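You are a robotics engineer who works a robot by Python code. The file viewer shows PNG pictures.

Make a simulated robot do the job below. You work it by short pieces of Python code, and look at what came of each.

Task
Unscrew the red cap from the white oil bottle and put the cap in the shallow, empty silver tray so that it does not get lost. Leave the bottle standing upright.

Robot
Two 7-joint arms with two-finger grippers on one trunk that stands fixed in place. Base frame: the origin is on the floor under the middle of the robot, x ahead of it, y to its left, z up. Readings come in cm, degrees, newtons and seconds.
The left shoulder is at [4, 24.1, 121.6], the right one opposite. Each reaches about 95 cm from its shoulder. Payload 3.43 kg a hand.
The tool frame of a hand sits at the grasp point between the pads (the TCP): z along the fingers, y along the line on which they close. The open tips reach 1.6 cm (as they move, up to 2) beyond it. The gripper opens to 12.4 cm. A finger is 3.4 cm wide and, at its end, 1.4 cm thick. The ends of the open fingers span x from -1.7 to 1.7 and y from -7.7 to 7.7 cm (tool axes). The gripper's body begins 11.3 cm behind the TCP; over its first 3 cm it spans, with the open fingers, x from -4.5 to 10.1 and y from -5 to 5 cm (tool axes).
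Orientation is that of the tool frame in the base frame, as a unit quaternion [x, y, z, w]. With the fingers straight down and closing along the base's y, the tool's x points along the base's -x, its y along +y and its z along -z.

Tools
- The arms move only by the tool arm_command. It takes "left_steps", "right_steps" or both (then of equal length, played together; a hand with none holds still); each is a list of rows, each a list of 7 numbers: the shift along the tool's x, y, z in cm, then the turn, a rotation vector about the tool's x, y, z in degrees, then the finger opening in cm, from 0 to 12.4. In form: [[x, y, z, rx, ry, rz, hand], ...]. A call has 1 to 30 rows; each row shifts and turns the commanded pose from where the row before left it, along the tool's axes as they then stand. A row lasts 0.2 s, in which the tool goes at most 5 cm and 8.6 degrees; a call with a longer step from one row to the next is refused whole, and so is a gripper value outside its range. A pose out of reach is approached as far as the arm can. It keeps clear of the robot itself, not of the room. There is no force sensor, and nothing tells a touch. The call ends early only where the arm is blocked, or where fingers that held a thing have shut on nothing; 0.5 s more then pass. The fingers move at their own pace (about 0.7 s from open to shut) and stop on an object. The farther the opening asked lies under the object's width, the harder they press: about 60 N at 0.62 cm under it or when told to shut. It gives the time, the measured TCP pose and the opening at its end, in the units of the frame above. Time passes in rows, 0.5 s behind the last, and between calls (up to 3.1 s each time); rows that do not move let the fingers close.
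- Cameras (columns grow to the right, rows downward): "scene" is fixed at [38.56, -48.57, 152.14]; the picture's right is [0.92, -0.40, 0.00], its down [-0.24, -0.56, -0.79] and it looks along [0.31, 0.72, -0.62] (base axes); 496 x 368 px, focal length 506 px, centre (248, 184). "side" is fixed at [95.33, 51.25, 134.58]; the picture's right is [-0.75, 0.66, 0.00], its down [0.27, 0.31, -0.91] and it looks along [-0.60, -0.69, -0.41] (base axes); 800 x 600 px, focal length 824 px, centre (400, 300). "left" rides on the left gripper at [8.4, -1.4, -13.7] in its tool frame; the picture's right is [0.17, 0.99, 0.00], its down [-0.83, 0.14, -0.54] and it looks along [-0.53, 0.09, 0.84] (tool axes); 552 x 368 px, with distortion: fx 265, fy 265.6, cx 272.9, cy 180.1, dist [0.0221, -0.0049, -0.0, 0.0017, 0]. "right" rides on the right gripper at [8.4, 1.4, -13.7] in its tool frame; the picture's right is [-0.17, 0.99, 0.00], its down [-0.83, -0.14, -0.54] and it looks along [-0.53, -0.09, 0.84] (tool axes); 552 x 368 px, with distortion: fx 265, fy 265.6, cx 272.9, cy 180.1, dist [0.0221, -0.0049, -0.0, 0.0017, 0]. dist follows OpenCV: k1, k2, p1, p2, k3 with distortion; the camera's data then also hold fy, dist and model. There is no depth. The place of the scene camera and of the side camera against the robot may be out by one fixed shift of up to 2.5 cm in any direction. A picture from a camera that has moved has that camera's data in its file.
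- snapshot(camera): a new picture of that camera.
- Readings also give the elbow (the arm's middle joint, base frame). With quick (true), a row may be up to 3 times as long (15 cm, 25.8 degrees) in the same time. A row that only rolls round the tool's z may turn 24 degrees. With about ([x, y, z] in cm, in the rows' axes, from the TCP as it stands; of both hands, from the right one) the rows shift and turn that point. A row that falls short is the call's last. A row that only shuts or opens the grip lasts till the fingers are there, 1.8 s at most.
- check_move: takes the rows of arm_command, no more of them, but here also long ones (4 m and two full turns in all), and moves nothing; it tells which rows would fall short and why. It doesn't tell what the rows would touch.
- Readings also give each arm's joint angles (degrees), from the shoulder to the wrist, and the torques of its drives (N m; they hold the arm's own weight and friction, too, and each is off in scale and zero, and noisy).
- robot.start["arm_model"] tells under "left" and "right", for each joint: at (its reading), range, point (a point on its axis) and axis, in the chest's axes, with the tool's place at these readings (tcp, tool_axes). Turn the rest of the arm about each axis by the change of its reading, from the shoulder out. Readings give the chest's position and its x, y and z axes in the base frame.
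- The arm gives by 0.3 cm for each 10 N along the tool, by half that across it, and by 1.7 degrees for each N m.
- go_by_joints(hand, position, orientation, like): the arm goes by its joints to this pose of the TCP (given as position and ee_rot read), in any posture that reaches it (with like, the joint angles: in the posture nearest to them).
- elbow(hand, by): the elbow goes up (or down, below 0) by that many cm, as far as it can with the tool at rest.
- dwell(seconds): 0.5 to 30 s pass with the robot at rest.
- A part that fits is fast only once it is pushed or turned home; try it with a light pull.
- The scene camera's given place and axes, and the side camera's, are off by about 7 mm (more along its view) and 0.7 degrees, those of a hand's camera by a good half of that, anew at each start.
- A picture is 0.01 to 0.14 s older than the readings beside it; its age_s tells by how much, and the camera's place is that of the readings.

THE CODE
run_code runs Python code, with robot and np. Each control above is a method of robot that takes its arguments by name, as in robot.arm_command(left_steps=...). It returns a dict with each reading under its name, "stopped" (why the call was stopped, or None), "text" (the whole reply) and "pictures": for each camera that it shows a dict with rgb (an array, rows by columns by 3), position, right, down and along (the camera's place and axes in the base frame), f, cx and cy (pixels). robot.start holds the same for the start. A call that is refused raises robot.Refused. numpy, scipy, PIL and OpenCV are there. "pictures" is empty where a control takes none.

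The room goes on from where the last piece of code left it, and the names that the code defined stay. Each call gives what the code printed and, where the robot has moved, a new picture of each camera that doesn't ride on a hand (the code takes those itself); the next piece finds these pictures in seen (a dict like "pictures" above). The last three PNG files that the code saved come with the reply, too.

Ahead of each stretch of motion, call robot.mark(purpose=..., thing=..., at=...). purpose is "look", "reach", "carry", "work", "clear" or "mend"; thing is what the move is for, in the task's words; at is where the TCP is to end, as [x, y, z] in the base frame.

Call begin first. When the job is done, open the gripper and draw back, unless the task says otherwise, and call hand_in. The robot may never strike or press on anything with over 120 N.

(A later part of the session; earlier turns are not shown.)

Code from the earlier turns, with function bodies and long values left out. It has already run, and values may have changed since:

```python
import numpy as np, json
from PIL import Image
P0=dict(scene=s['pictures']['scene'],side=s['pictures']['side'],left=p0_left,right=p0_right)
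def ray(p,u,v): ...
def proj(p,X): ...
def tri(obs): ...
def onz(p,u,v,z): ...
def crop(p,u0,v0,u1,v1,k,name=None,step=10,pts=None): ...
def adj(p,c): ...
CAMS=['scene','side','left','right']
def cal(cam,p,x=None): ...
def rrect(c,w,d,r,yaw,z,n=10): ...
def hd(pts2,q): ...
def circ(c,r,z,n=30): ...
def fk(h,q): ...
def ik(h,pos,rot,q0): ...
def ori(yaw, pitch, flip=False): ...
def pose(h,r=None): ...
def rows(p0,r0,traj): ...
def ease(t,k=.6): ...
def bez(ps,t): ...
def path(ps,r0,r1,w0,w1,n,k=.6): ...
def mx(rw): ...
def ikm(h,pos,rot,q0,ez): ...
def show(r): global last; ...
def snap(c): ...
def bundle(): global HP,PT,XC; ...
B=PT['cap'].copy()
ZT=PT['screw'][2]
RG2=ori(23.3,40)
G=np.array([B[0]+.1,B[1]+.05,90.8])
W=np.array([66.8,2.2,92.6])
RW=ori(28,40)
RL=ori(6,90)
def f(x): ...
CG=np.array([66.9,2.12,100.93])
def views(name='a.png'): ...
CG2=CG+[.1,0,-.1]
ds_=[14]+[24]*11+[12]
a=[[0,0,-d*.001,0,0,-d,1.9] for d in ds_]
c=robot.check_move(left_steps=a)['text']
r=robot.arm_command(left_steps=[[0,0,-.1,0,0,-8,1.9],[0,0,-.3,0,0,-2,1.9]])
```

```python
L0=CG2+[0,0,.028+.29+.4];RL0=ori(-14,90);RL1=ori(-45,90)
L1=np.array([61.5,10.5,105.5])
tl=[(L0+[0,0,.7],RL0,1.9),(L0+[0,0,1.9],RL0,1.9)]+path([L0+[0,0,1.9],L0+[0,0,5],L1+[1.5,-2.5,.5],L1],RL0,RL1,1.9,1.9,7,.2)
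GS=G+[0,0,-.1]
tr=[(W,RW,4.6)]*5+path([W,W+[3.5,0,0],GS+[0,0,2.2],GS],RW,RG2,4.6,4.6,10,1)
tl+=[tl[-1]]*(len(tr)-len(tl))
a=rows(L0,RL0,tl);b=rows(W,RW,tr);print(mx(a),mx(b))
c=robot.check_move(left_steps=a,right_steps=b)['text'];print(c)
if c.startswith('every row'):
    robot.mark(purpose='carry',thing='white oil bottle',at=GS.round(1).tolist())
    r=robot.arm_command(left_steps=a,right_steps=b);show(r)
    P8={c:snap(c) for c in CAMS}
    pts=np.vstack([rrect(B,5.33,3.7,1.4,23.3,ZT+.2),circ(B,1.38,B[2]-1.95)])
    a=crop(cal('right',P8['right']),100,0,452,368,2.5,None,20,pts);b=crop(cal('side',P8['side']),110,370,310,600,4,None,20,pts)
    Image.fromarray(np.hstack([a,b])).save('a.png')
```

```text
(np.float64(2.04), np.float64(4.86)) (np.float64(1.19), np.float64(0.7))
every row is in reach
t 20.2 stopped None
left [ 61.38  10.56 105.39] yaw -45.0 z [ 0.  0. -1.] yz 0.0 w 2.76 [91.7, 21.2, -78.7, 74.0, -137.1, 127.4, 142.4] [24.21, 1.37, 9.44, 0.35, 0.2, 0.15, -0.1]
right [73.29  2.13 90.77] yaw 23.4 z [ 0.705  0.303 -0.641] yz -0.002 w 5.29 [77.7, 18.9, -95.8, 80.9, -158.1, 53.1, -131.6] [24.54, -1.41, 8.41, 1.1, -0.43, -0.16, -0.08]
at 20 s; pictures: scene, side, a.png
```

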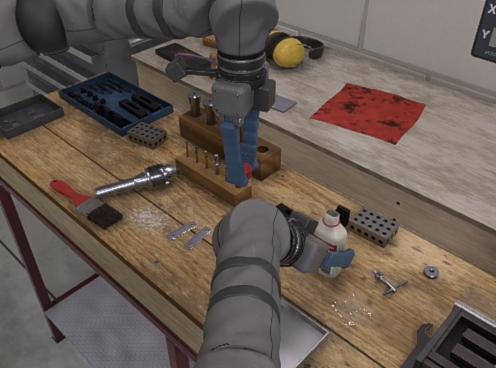

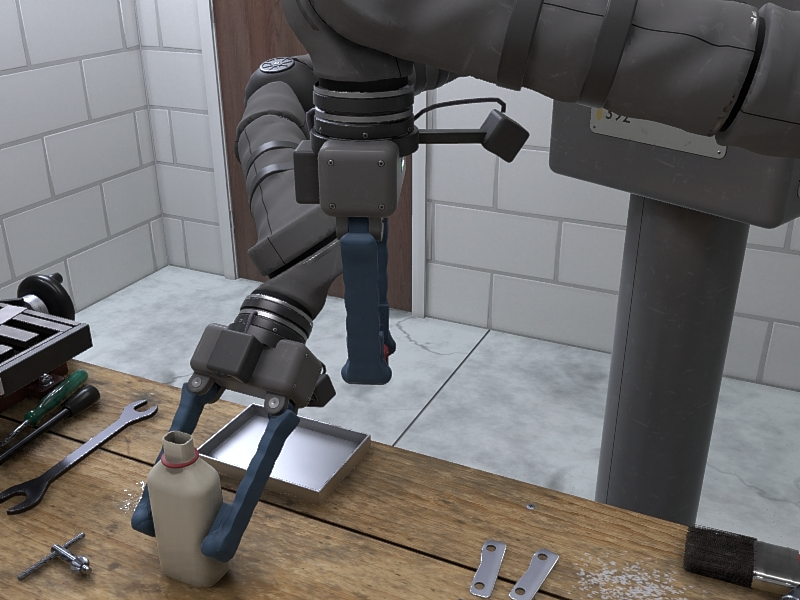

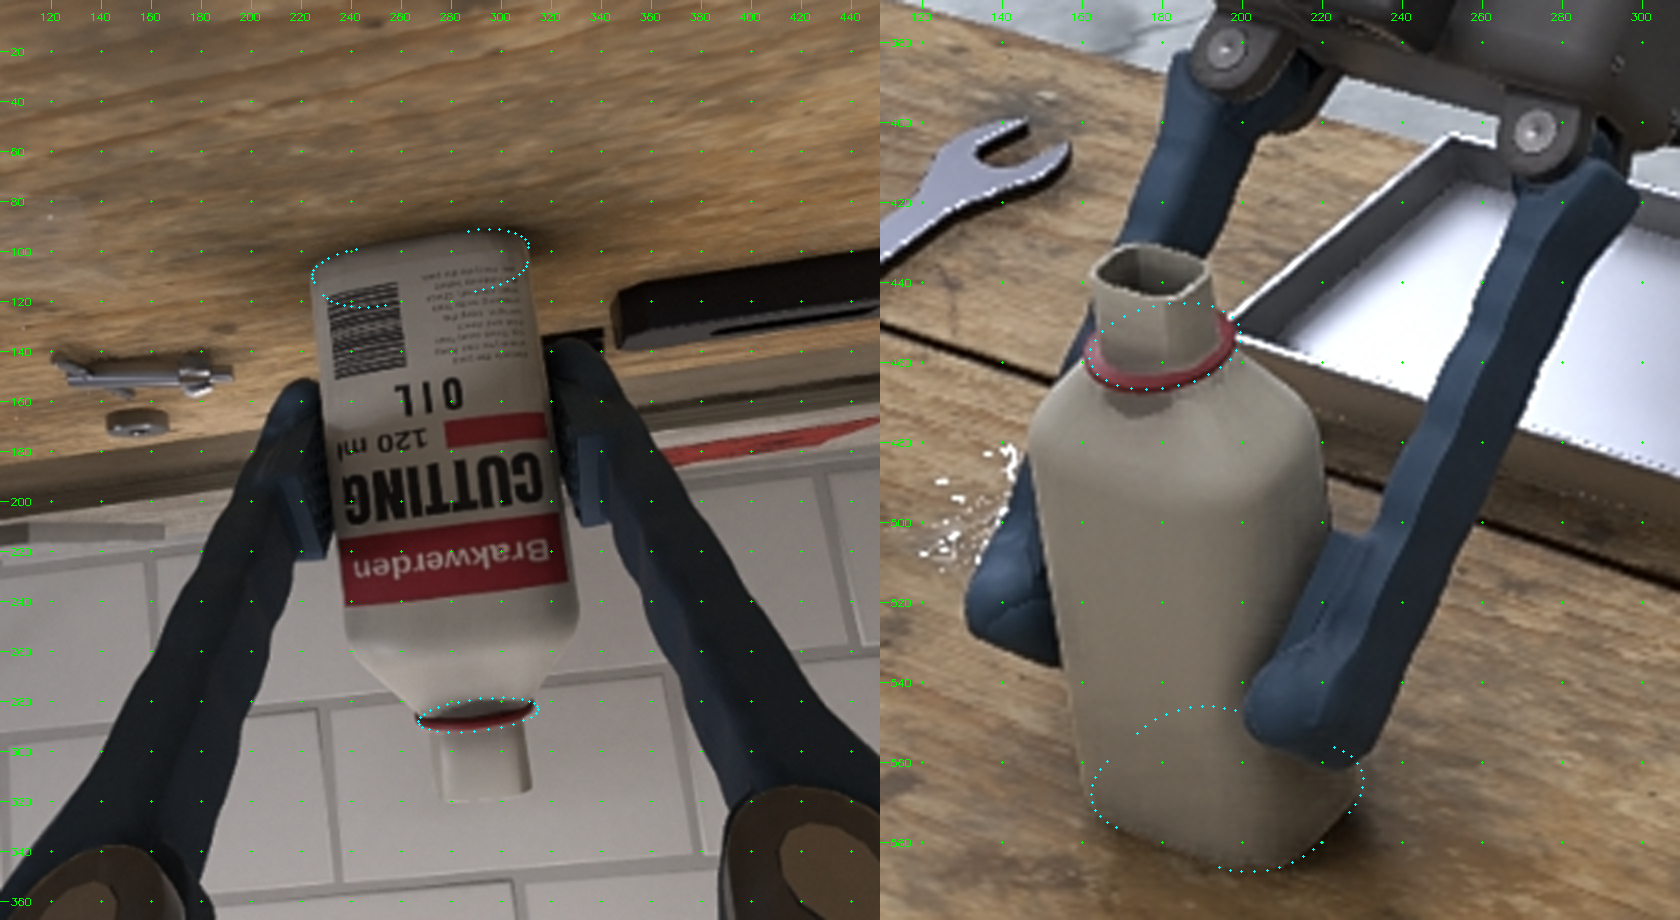

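```python
TC=np.mean([PT[k] for k in 'ABCD'],0);print(TC)
RE=np.array([43,-29,110.]);RRE=ori(10,68)
tr=[(GS,RG2,9.)]+path([GS,GS-RG2.apply([0,0,14]),np.array([51,-14,106]),RE],RG2,RRE,9,9,13,.7)
L2=np.array([TC[0]+.1,TC[1],90.3])
tl=[(L1,RL1,1.9)]*9+path([L1,L1+[-1,-8,0],L2+[0,0,10],L2],RL1,RL1,1.9,1.9,11,.9)
tr+=[tr[-1]]*(len(tl)-len(tr))
# least distance between the two hands' axes
for (p,q,_),(p2,q2,_) in zip(tl,tr):
    A_=p+q.apply([[0,0,-z] for z in range(0,30,2)]);B_=p2+q2.apply([[0,0,-z] for z in range(0,30,2)])
    print(np.linalg.norm(A_[:,None]-B_,axis=2).min().round(1),end=' ')
a=rows(L1,RL1,tl);b=rows(GS,RG2,tr);print(mx(a),mx(b))
c=robot.check_move(left_steps=a,right_steps=b)['text'];print(c)
if c.startswith('every row') and max(mx(a)[0],mx(b)[0])<5:
    robot.mark(purpose='clear',thing='white oil bottle',at=RE.tolist())
    r=robot.arm_command(right_steps=b[:1]);show(r)
    assert r['right_width']>8
    robot.mark(purpose='carry',thing='red cap',at=[round(L2[0],1),round(L2[1],1),88.2])
    r=robot.arm_command(left_steps=a[1:],right_steps=b[1:]);show(r)
    P9={c:snap(c) for c in CAMS}
    pts=np.array([[*PT[k][:2],z] for k in 'ABCD' for z in (86.08,86.3,87.6)])
    a=crop(cal('left',P9['left']),100,30,452,306,3,None,20,pts);b=crop(cal('side',P9['side']),180,313,380,520,4,None,20,pts)
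    Image.fromarray(np.hstack([a,b])).save('a.png')
```

```text
[59.098 -6.072 87.598]
14.0 13.8 13.8 14.1 15.0 16.5 18.9 22.5 26.8 30.5 33.2 34.6 34.9 34.1 31.8 30.0 28.9 28.3 28.1 28.1 (np.float64(3.21), np.float64(0.0)) (np.float64(5.11), np.float64(3.21))
every row is in reach
at 20 s; pictures: scene, side
```

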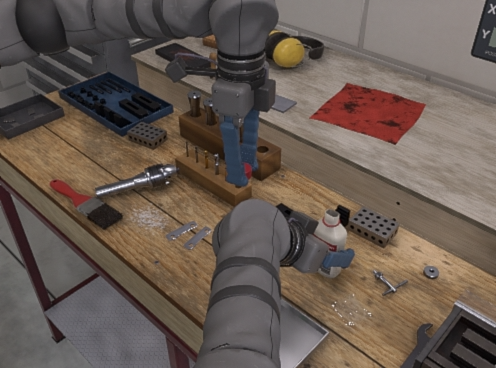

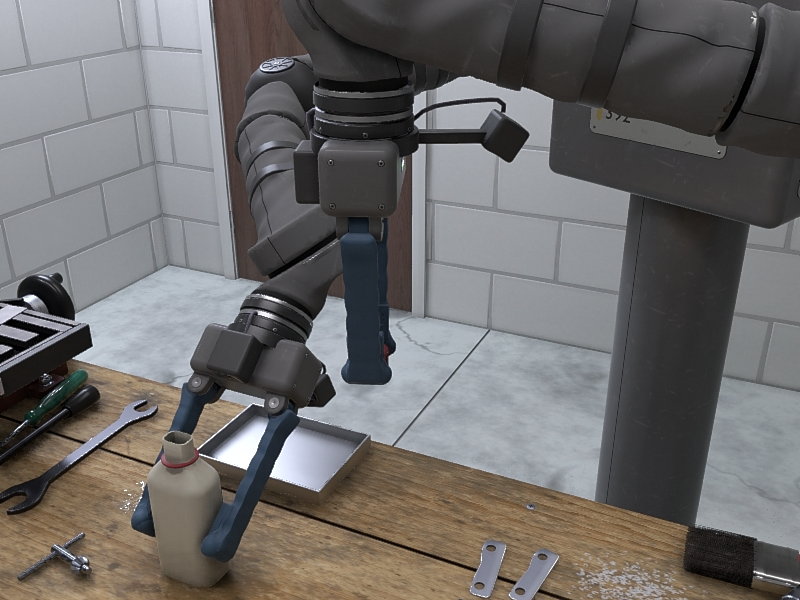

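```python
tr=[(GS,RG2,9.)]+path([GS,GS-RG2.apply([0,0,14]),np.array([51,-14,106]),RE],RG2,RRE,9,9,15,.7)
tl=[(L1,RL1,1.9)]*8+path([L1,L1+[-1,-8,0],L2+[0,0,10],L2],RL1,RL1,1.9,1.9,11,.9)
tr+=[tr[-1]]*(len(tl)-len(tr))
a=rows(L1,RL1,tl);b=rows(GS,RG2,tr);print(mx(a),mx(b))
c=robot.check_move(left_steps=a,right_steps=b)['text'];print(c)
if c.startswith('every row') and max(mx(a)[0],mx(b)[0])<5:
    robot.mark(purpose='clear',thing='white oil bottle',at=RE.tolist())
    r=robot.arm_command(right_steps=b[:1]);show(r)
    assert r['right_width']>8
    robot.mark(purpose='carry',thing='red cap',at=[float(round(L2[0],1)),float(round(L2[1],1)),88.2])
    r=robot.arm_command(left_steps=a[1:],right_steps=b[1:]);show(r)
    P9={c:snap(c) for c in CAMS}
    pts=np.array([[*PT[k][:2],z] for k in 'ABCD' for z in (86.08,86.3,87.6)])
    a=crop(cal('left',P9['left']),100,30,452,306,3,None,20,pts);b=crop(cal('side',P9['side']),180,313,380,520,4,None,20,pts)
    Image.fromarray(np.hstack([a,b])).save('a.png')
```

```text
(np.float64(3.21), np.float64(0.0)) (np.float64(4.44), np.float64(2.78))
every row is in reach
t 21.2 stopped None
left [ 61.39  10.56 105.37] yaw -45.0 z [ 0.  0. -1.] yz 0.0 w 2.76 [91.7, 21.2, -78.7, 74.0, -137.1, 127.4, 142.4] [25.07, 1.13, 9.81, -0.26, 0.22, 0.18, -0.04]
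right [73.29  2.21 90.57] yaw 23.2 z [ 0.706  0.301 -0.641] yz -0.003 w 9.01 [77.6, 18.9, -95.9, 80.8, -158.2, 53.0, -131.5] [25.53, -1.83, 9.55, 1.41, -0.56, -0.27, -0.13]
t 25.1 stopped None
left [59.09 -5.99 90.58] yaw -45.0 z [ 0.  0. -1.] yz 0.0 w 2.76 [76.6, 0.2, -78.2, 62.0, -145.4, 114.9, 156.7] [23.96, -0.06, 8.11, 2.11, 0.07, -0.04, -0.02]
right [ 43.01 -28.92 109.78] yaw 10.1 z [ 0.367  0.066 -0.928] yz 0.001 w 9.01 [112.5, 73.5, -92.7, 135.2, -121.5, 102.9, -159.8] [12.46, -6.13, 7.74, -2.01, -0.44, -0.26, -0.07]
at 25 s; pictures: scene, side, a.png
```

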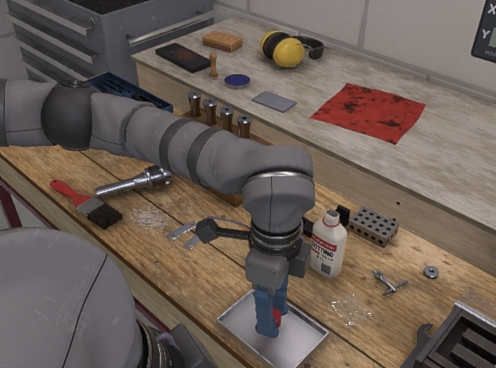

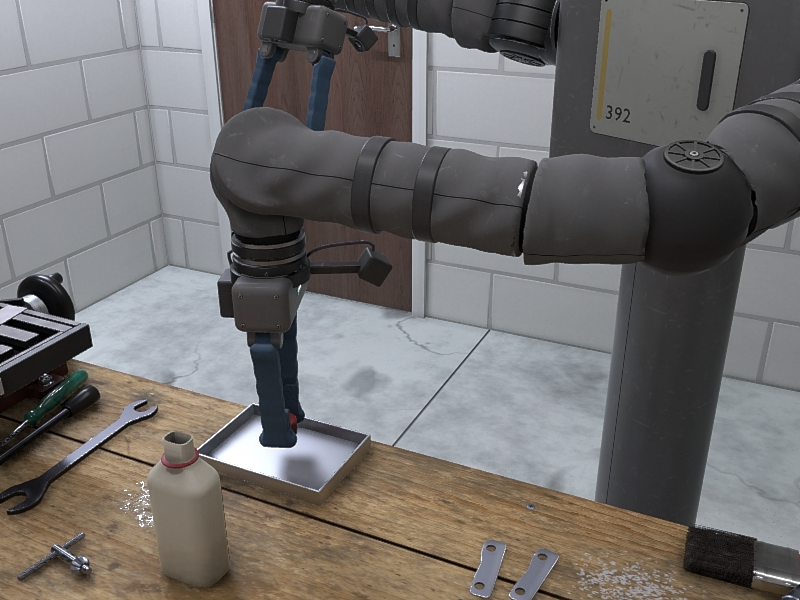

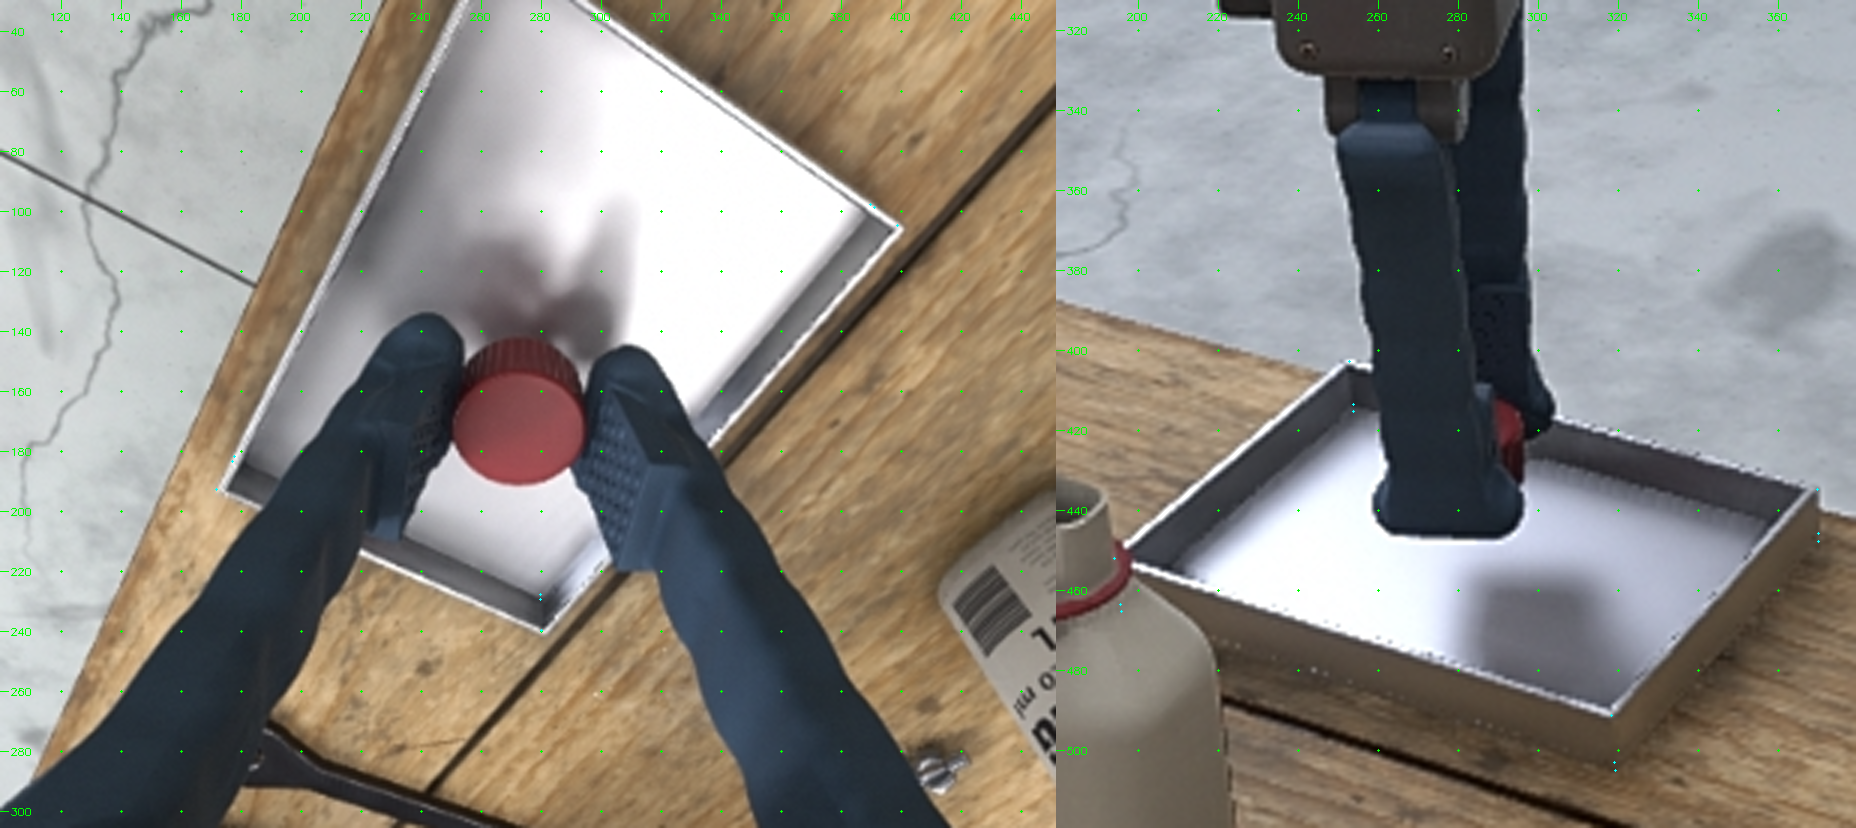

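```python
robot.mark(purpose='carry',thing='red cap',at=[59.2,-6.1,88.1])
r=robot.arm_command(left_steps=[[0,0,1.0,0,0,0,1.9],[0,0,.8,0,0,0,1.9],[0,0,.4,0,0,0,1.9]]);show(r)
Pa={c:snap(c) for c in ('left','side')}
robot.mark(purpose='clear',thing='red cap',at=[46,12,111])
r=robot.arm_command(left_steps=[[0,0,0,0,0,0,4.4]]);show(r)
Pb={c:snap(c) for c in ('left','side')}
Image.fromarray(np.vstack([np.hstack([crop(P['left'],175,90,375,230,4,None,20),crop(P['side'],180,380,380,520,4,None,20)]) for P in (Pa,Pb)])).save('a.png')
```

```text
t 26.1 stopped None
left [58.99 -6.15 88.24] yaw -45.0 z [ 0.  0. -1.] yz 0.0 w 2.76 [74.5, -0.1, -78.5, 61.0, -146.0, 112.7, 157.2] [24.04, -0.91, 8.0, 2.29, 0.13, 0.06, 0.06]
right [ 43.02 -28.91 109.78] yaw 10.1 z [ 0.367  0.066 -0.928] yz 0.001 w 9.01 [112.5, 73.5, -92.7, 135.2, -121.5, 102.9, -159.8] [12.12, -5.44, 7.76, -2.0, -0.41, -0.24, -0.09]
t 26.9 stopped None
left [59.1  -6.17 88.26] yaw -45.2 z [ 0.003 -0.003 -1.   ] yz -0.0 w 4.36 [74.6, -0.1, -78.5, 61.0, -146.0, 112.7, 157.2] [22.71, -0.63, 8.05, 1.46, 0.05, 0.08, -0.05]
right [ 43.01 -28.92 109.78] yaw 10.1 z [ 0.367  0.066 -0.928] yz 0.001 w 9.01 [112.5, 73.5, -92.7, 135.2, -121.5, 102.9, -159.8] [12.18, -5.35, 7.83, -2.19, -0.45, -0.2, -0.09]
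at 27 s; pictures: scene, side, a.png
```

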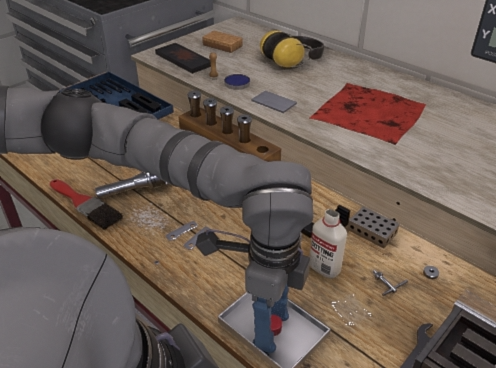

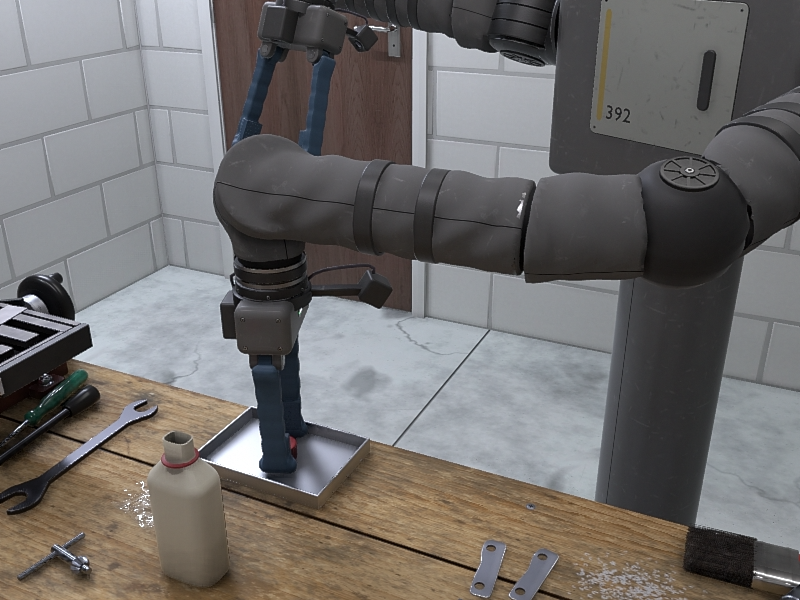

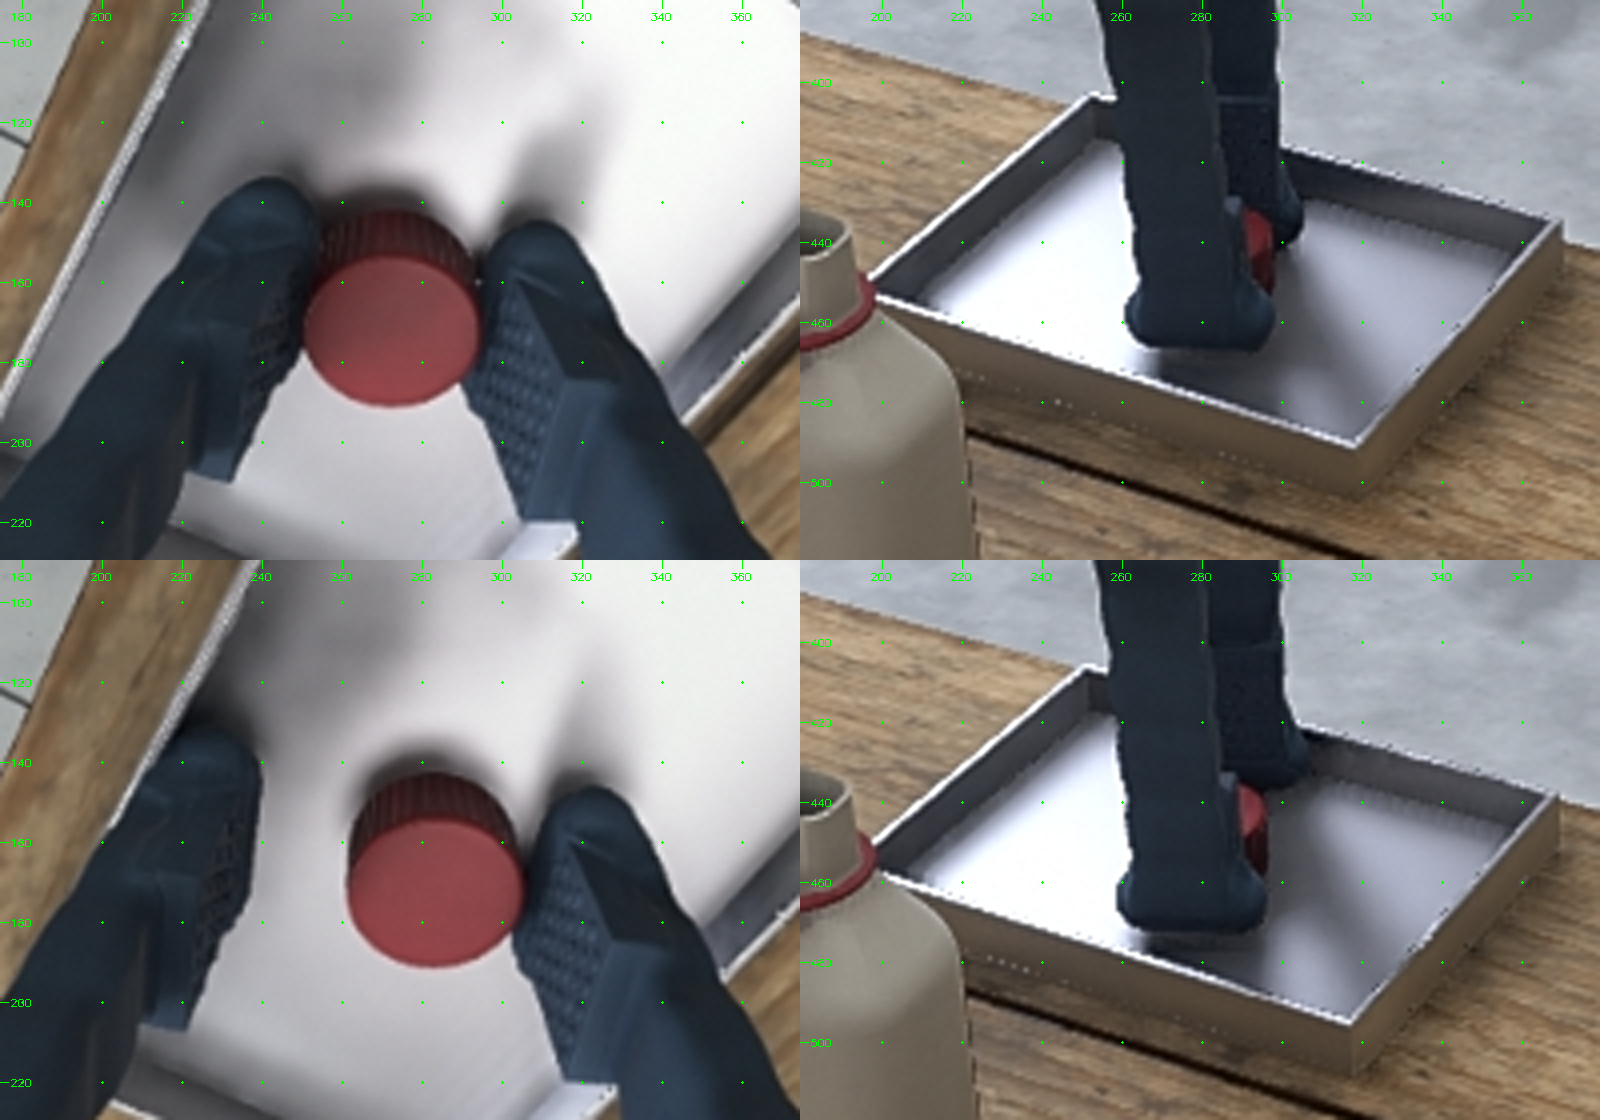

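```python
L3=L2-[0,0,2.2];yy=RL1.apply([0,1,0]);L4=L3+[0,0,3.2]+.4*yy;LE=np.array([46,12,111.])
tl=[(L3+[0,0,.5]+.15*yy,RL1,4.4),(L3+[0,0,1.6]+.35*yy,RL1,4.4),(L4,RL1,4.4)]+path([L4,L4+[0,0,11],LE+[6,-8,-3],LE],RL1,RL1,4.4,9,11,.5)
a=rows(L3,RL1,tl);print(mx(a));c=robot.check_move(left_steps=a)['text'];print(c)
if c.startswith('every row'):
    robot.mark(purpose='clear',thing='red cap',at=LE.tolist())
    r=robot.arm_command(left_steps=a);show(r)
    Pc={c:snap(c) for c in ('scene','side')}
    Image.fromarray(np.vstack([np.hstack([crop(P['scene'],200,188,400,368,3,None,20),crop(P['side'],110,330,410,600,2,None,20)]) for P in (P0,Pc)])).save('a.png')
```

```text
(np.float64(3.68), np.float64(0.0))
every row is in reach
t 30.5 stopped None
left [ 45.72  12.08 111.15] yaw -45.0 z [-0.002  0.001 -1.   ] yz -0.001 w 9.1 [93.2, 33.5, -70.9, 109.0, -133.9, 139.8, 158.7] [19.55, 1.03, 10.07, -1.06, 0.07, 0.06, 0.01]
right [ 43.02 -28.92 109.78] yaw 10.1 z [ 0.367  0.066 -0.928] yz 0.001 w 9.01 [112.5, 73.5, -92.7, 135.2, -121.5, 102.9, -159.8] [12.57, -6.03, 7.81, -1.9, -0.44, -0.2, -0.06]
at 31 s; pictures: scene, side, a.png
```

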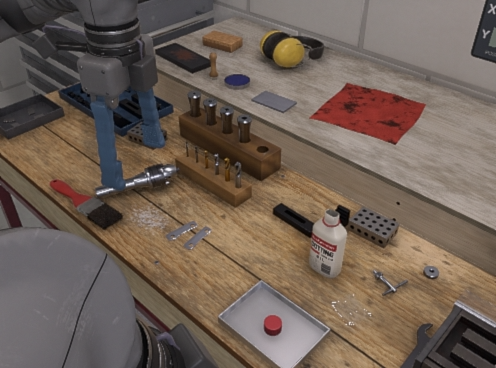

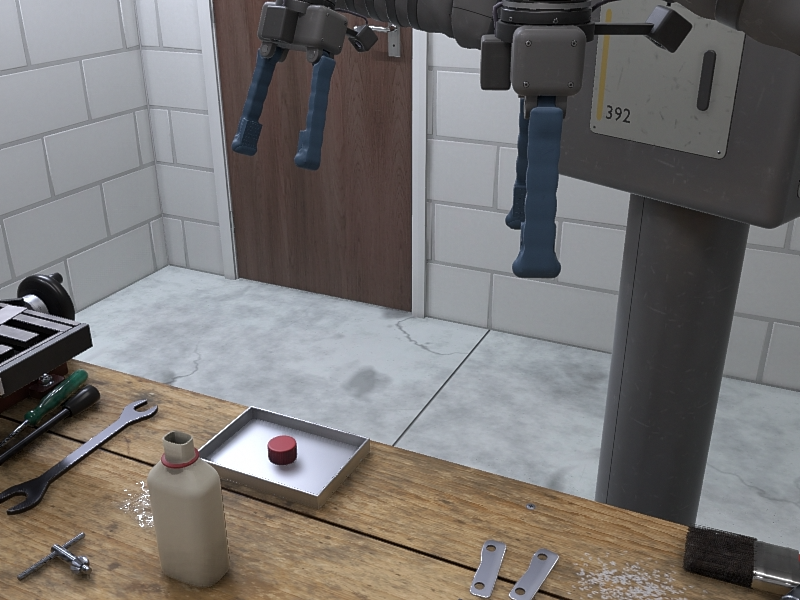

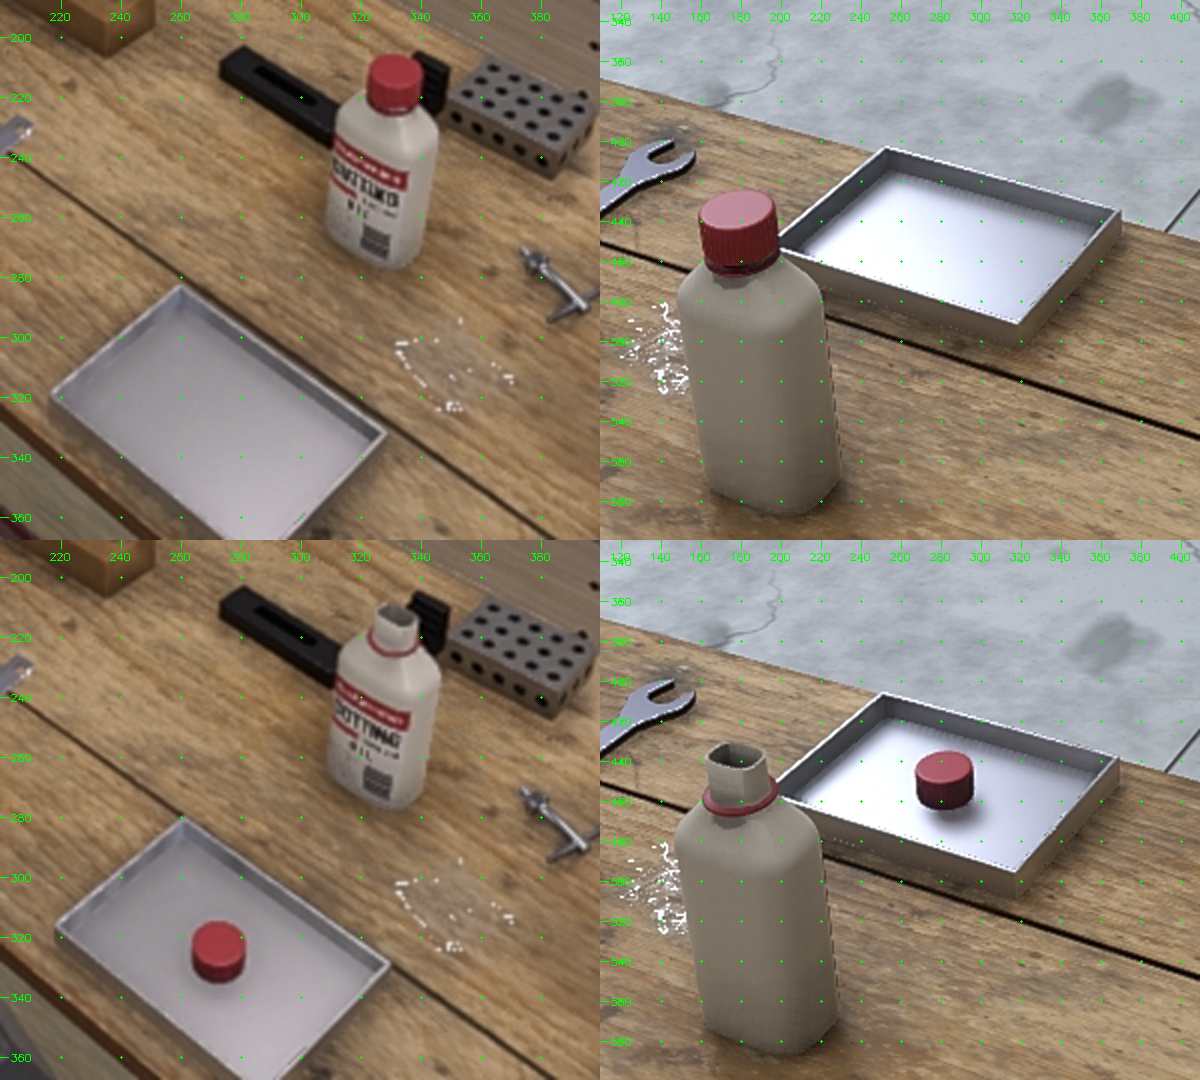

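Request:
hand_in()

```text
Handed in.
```

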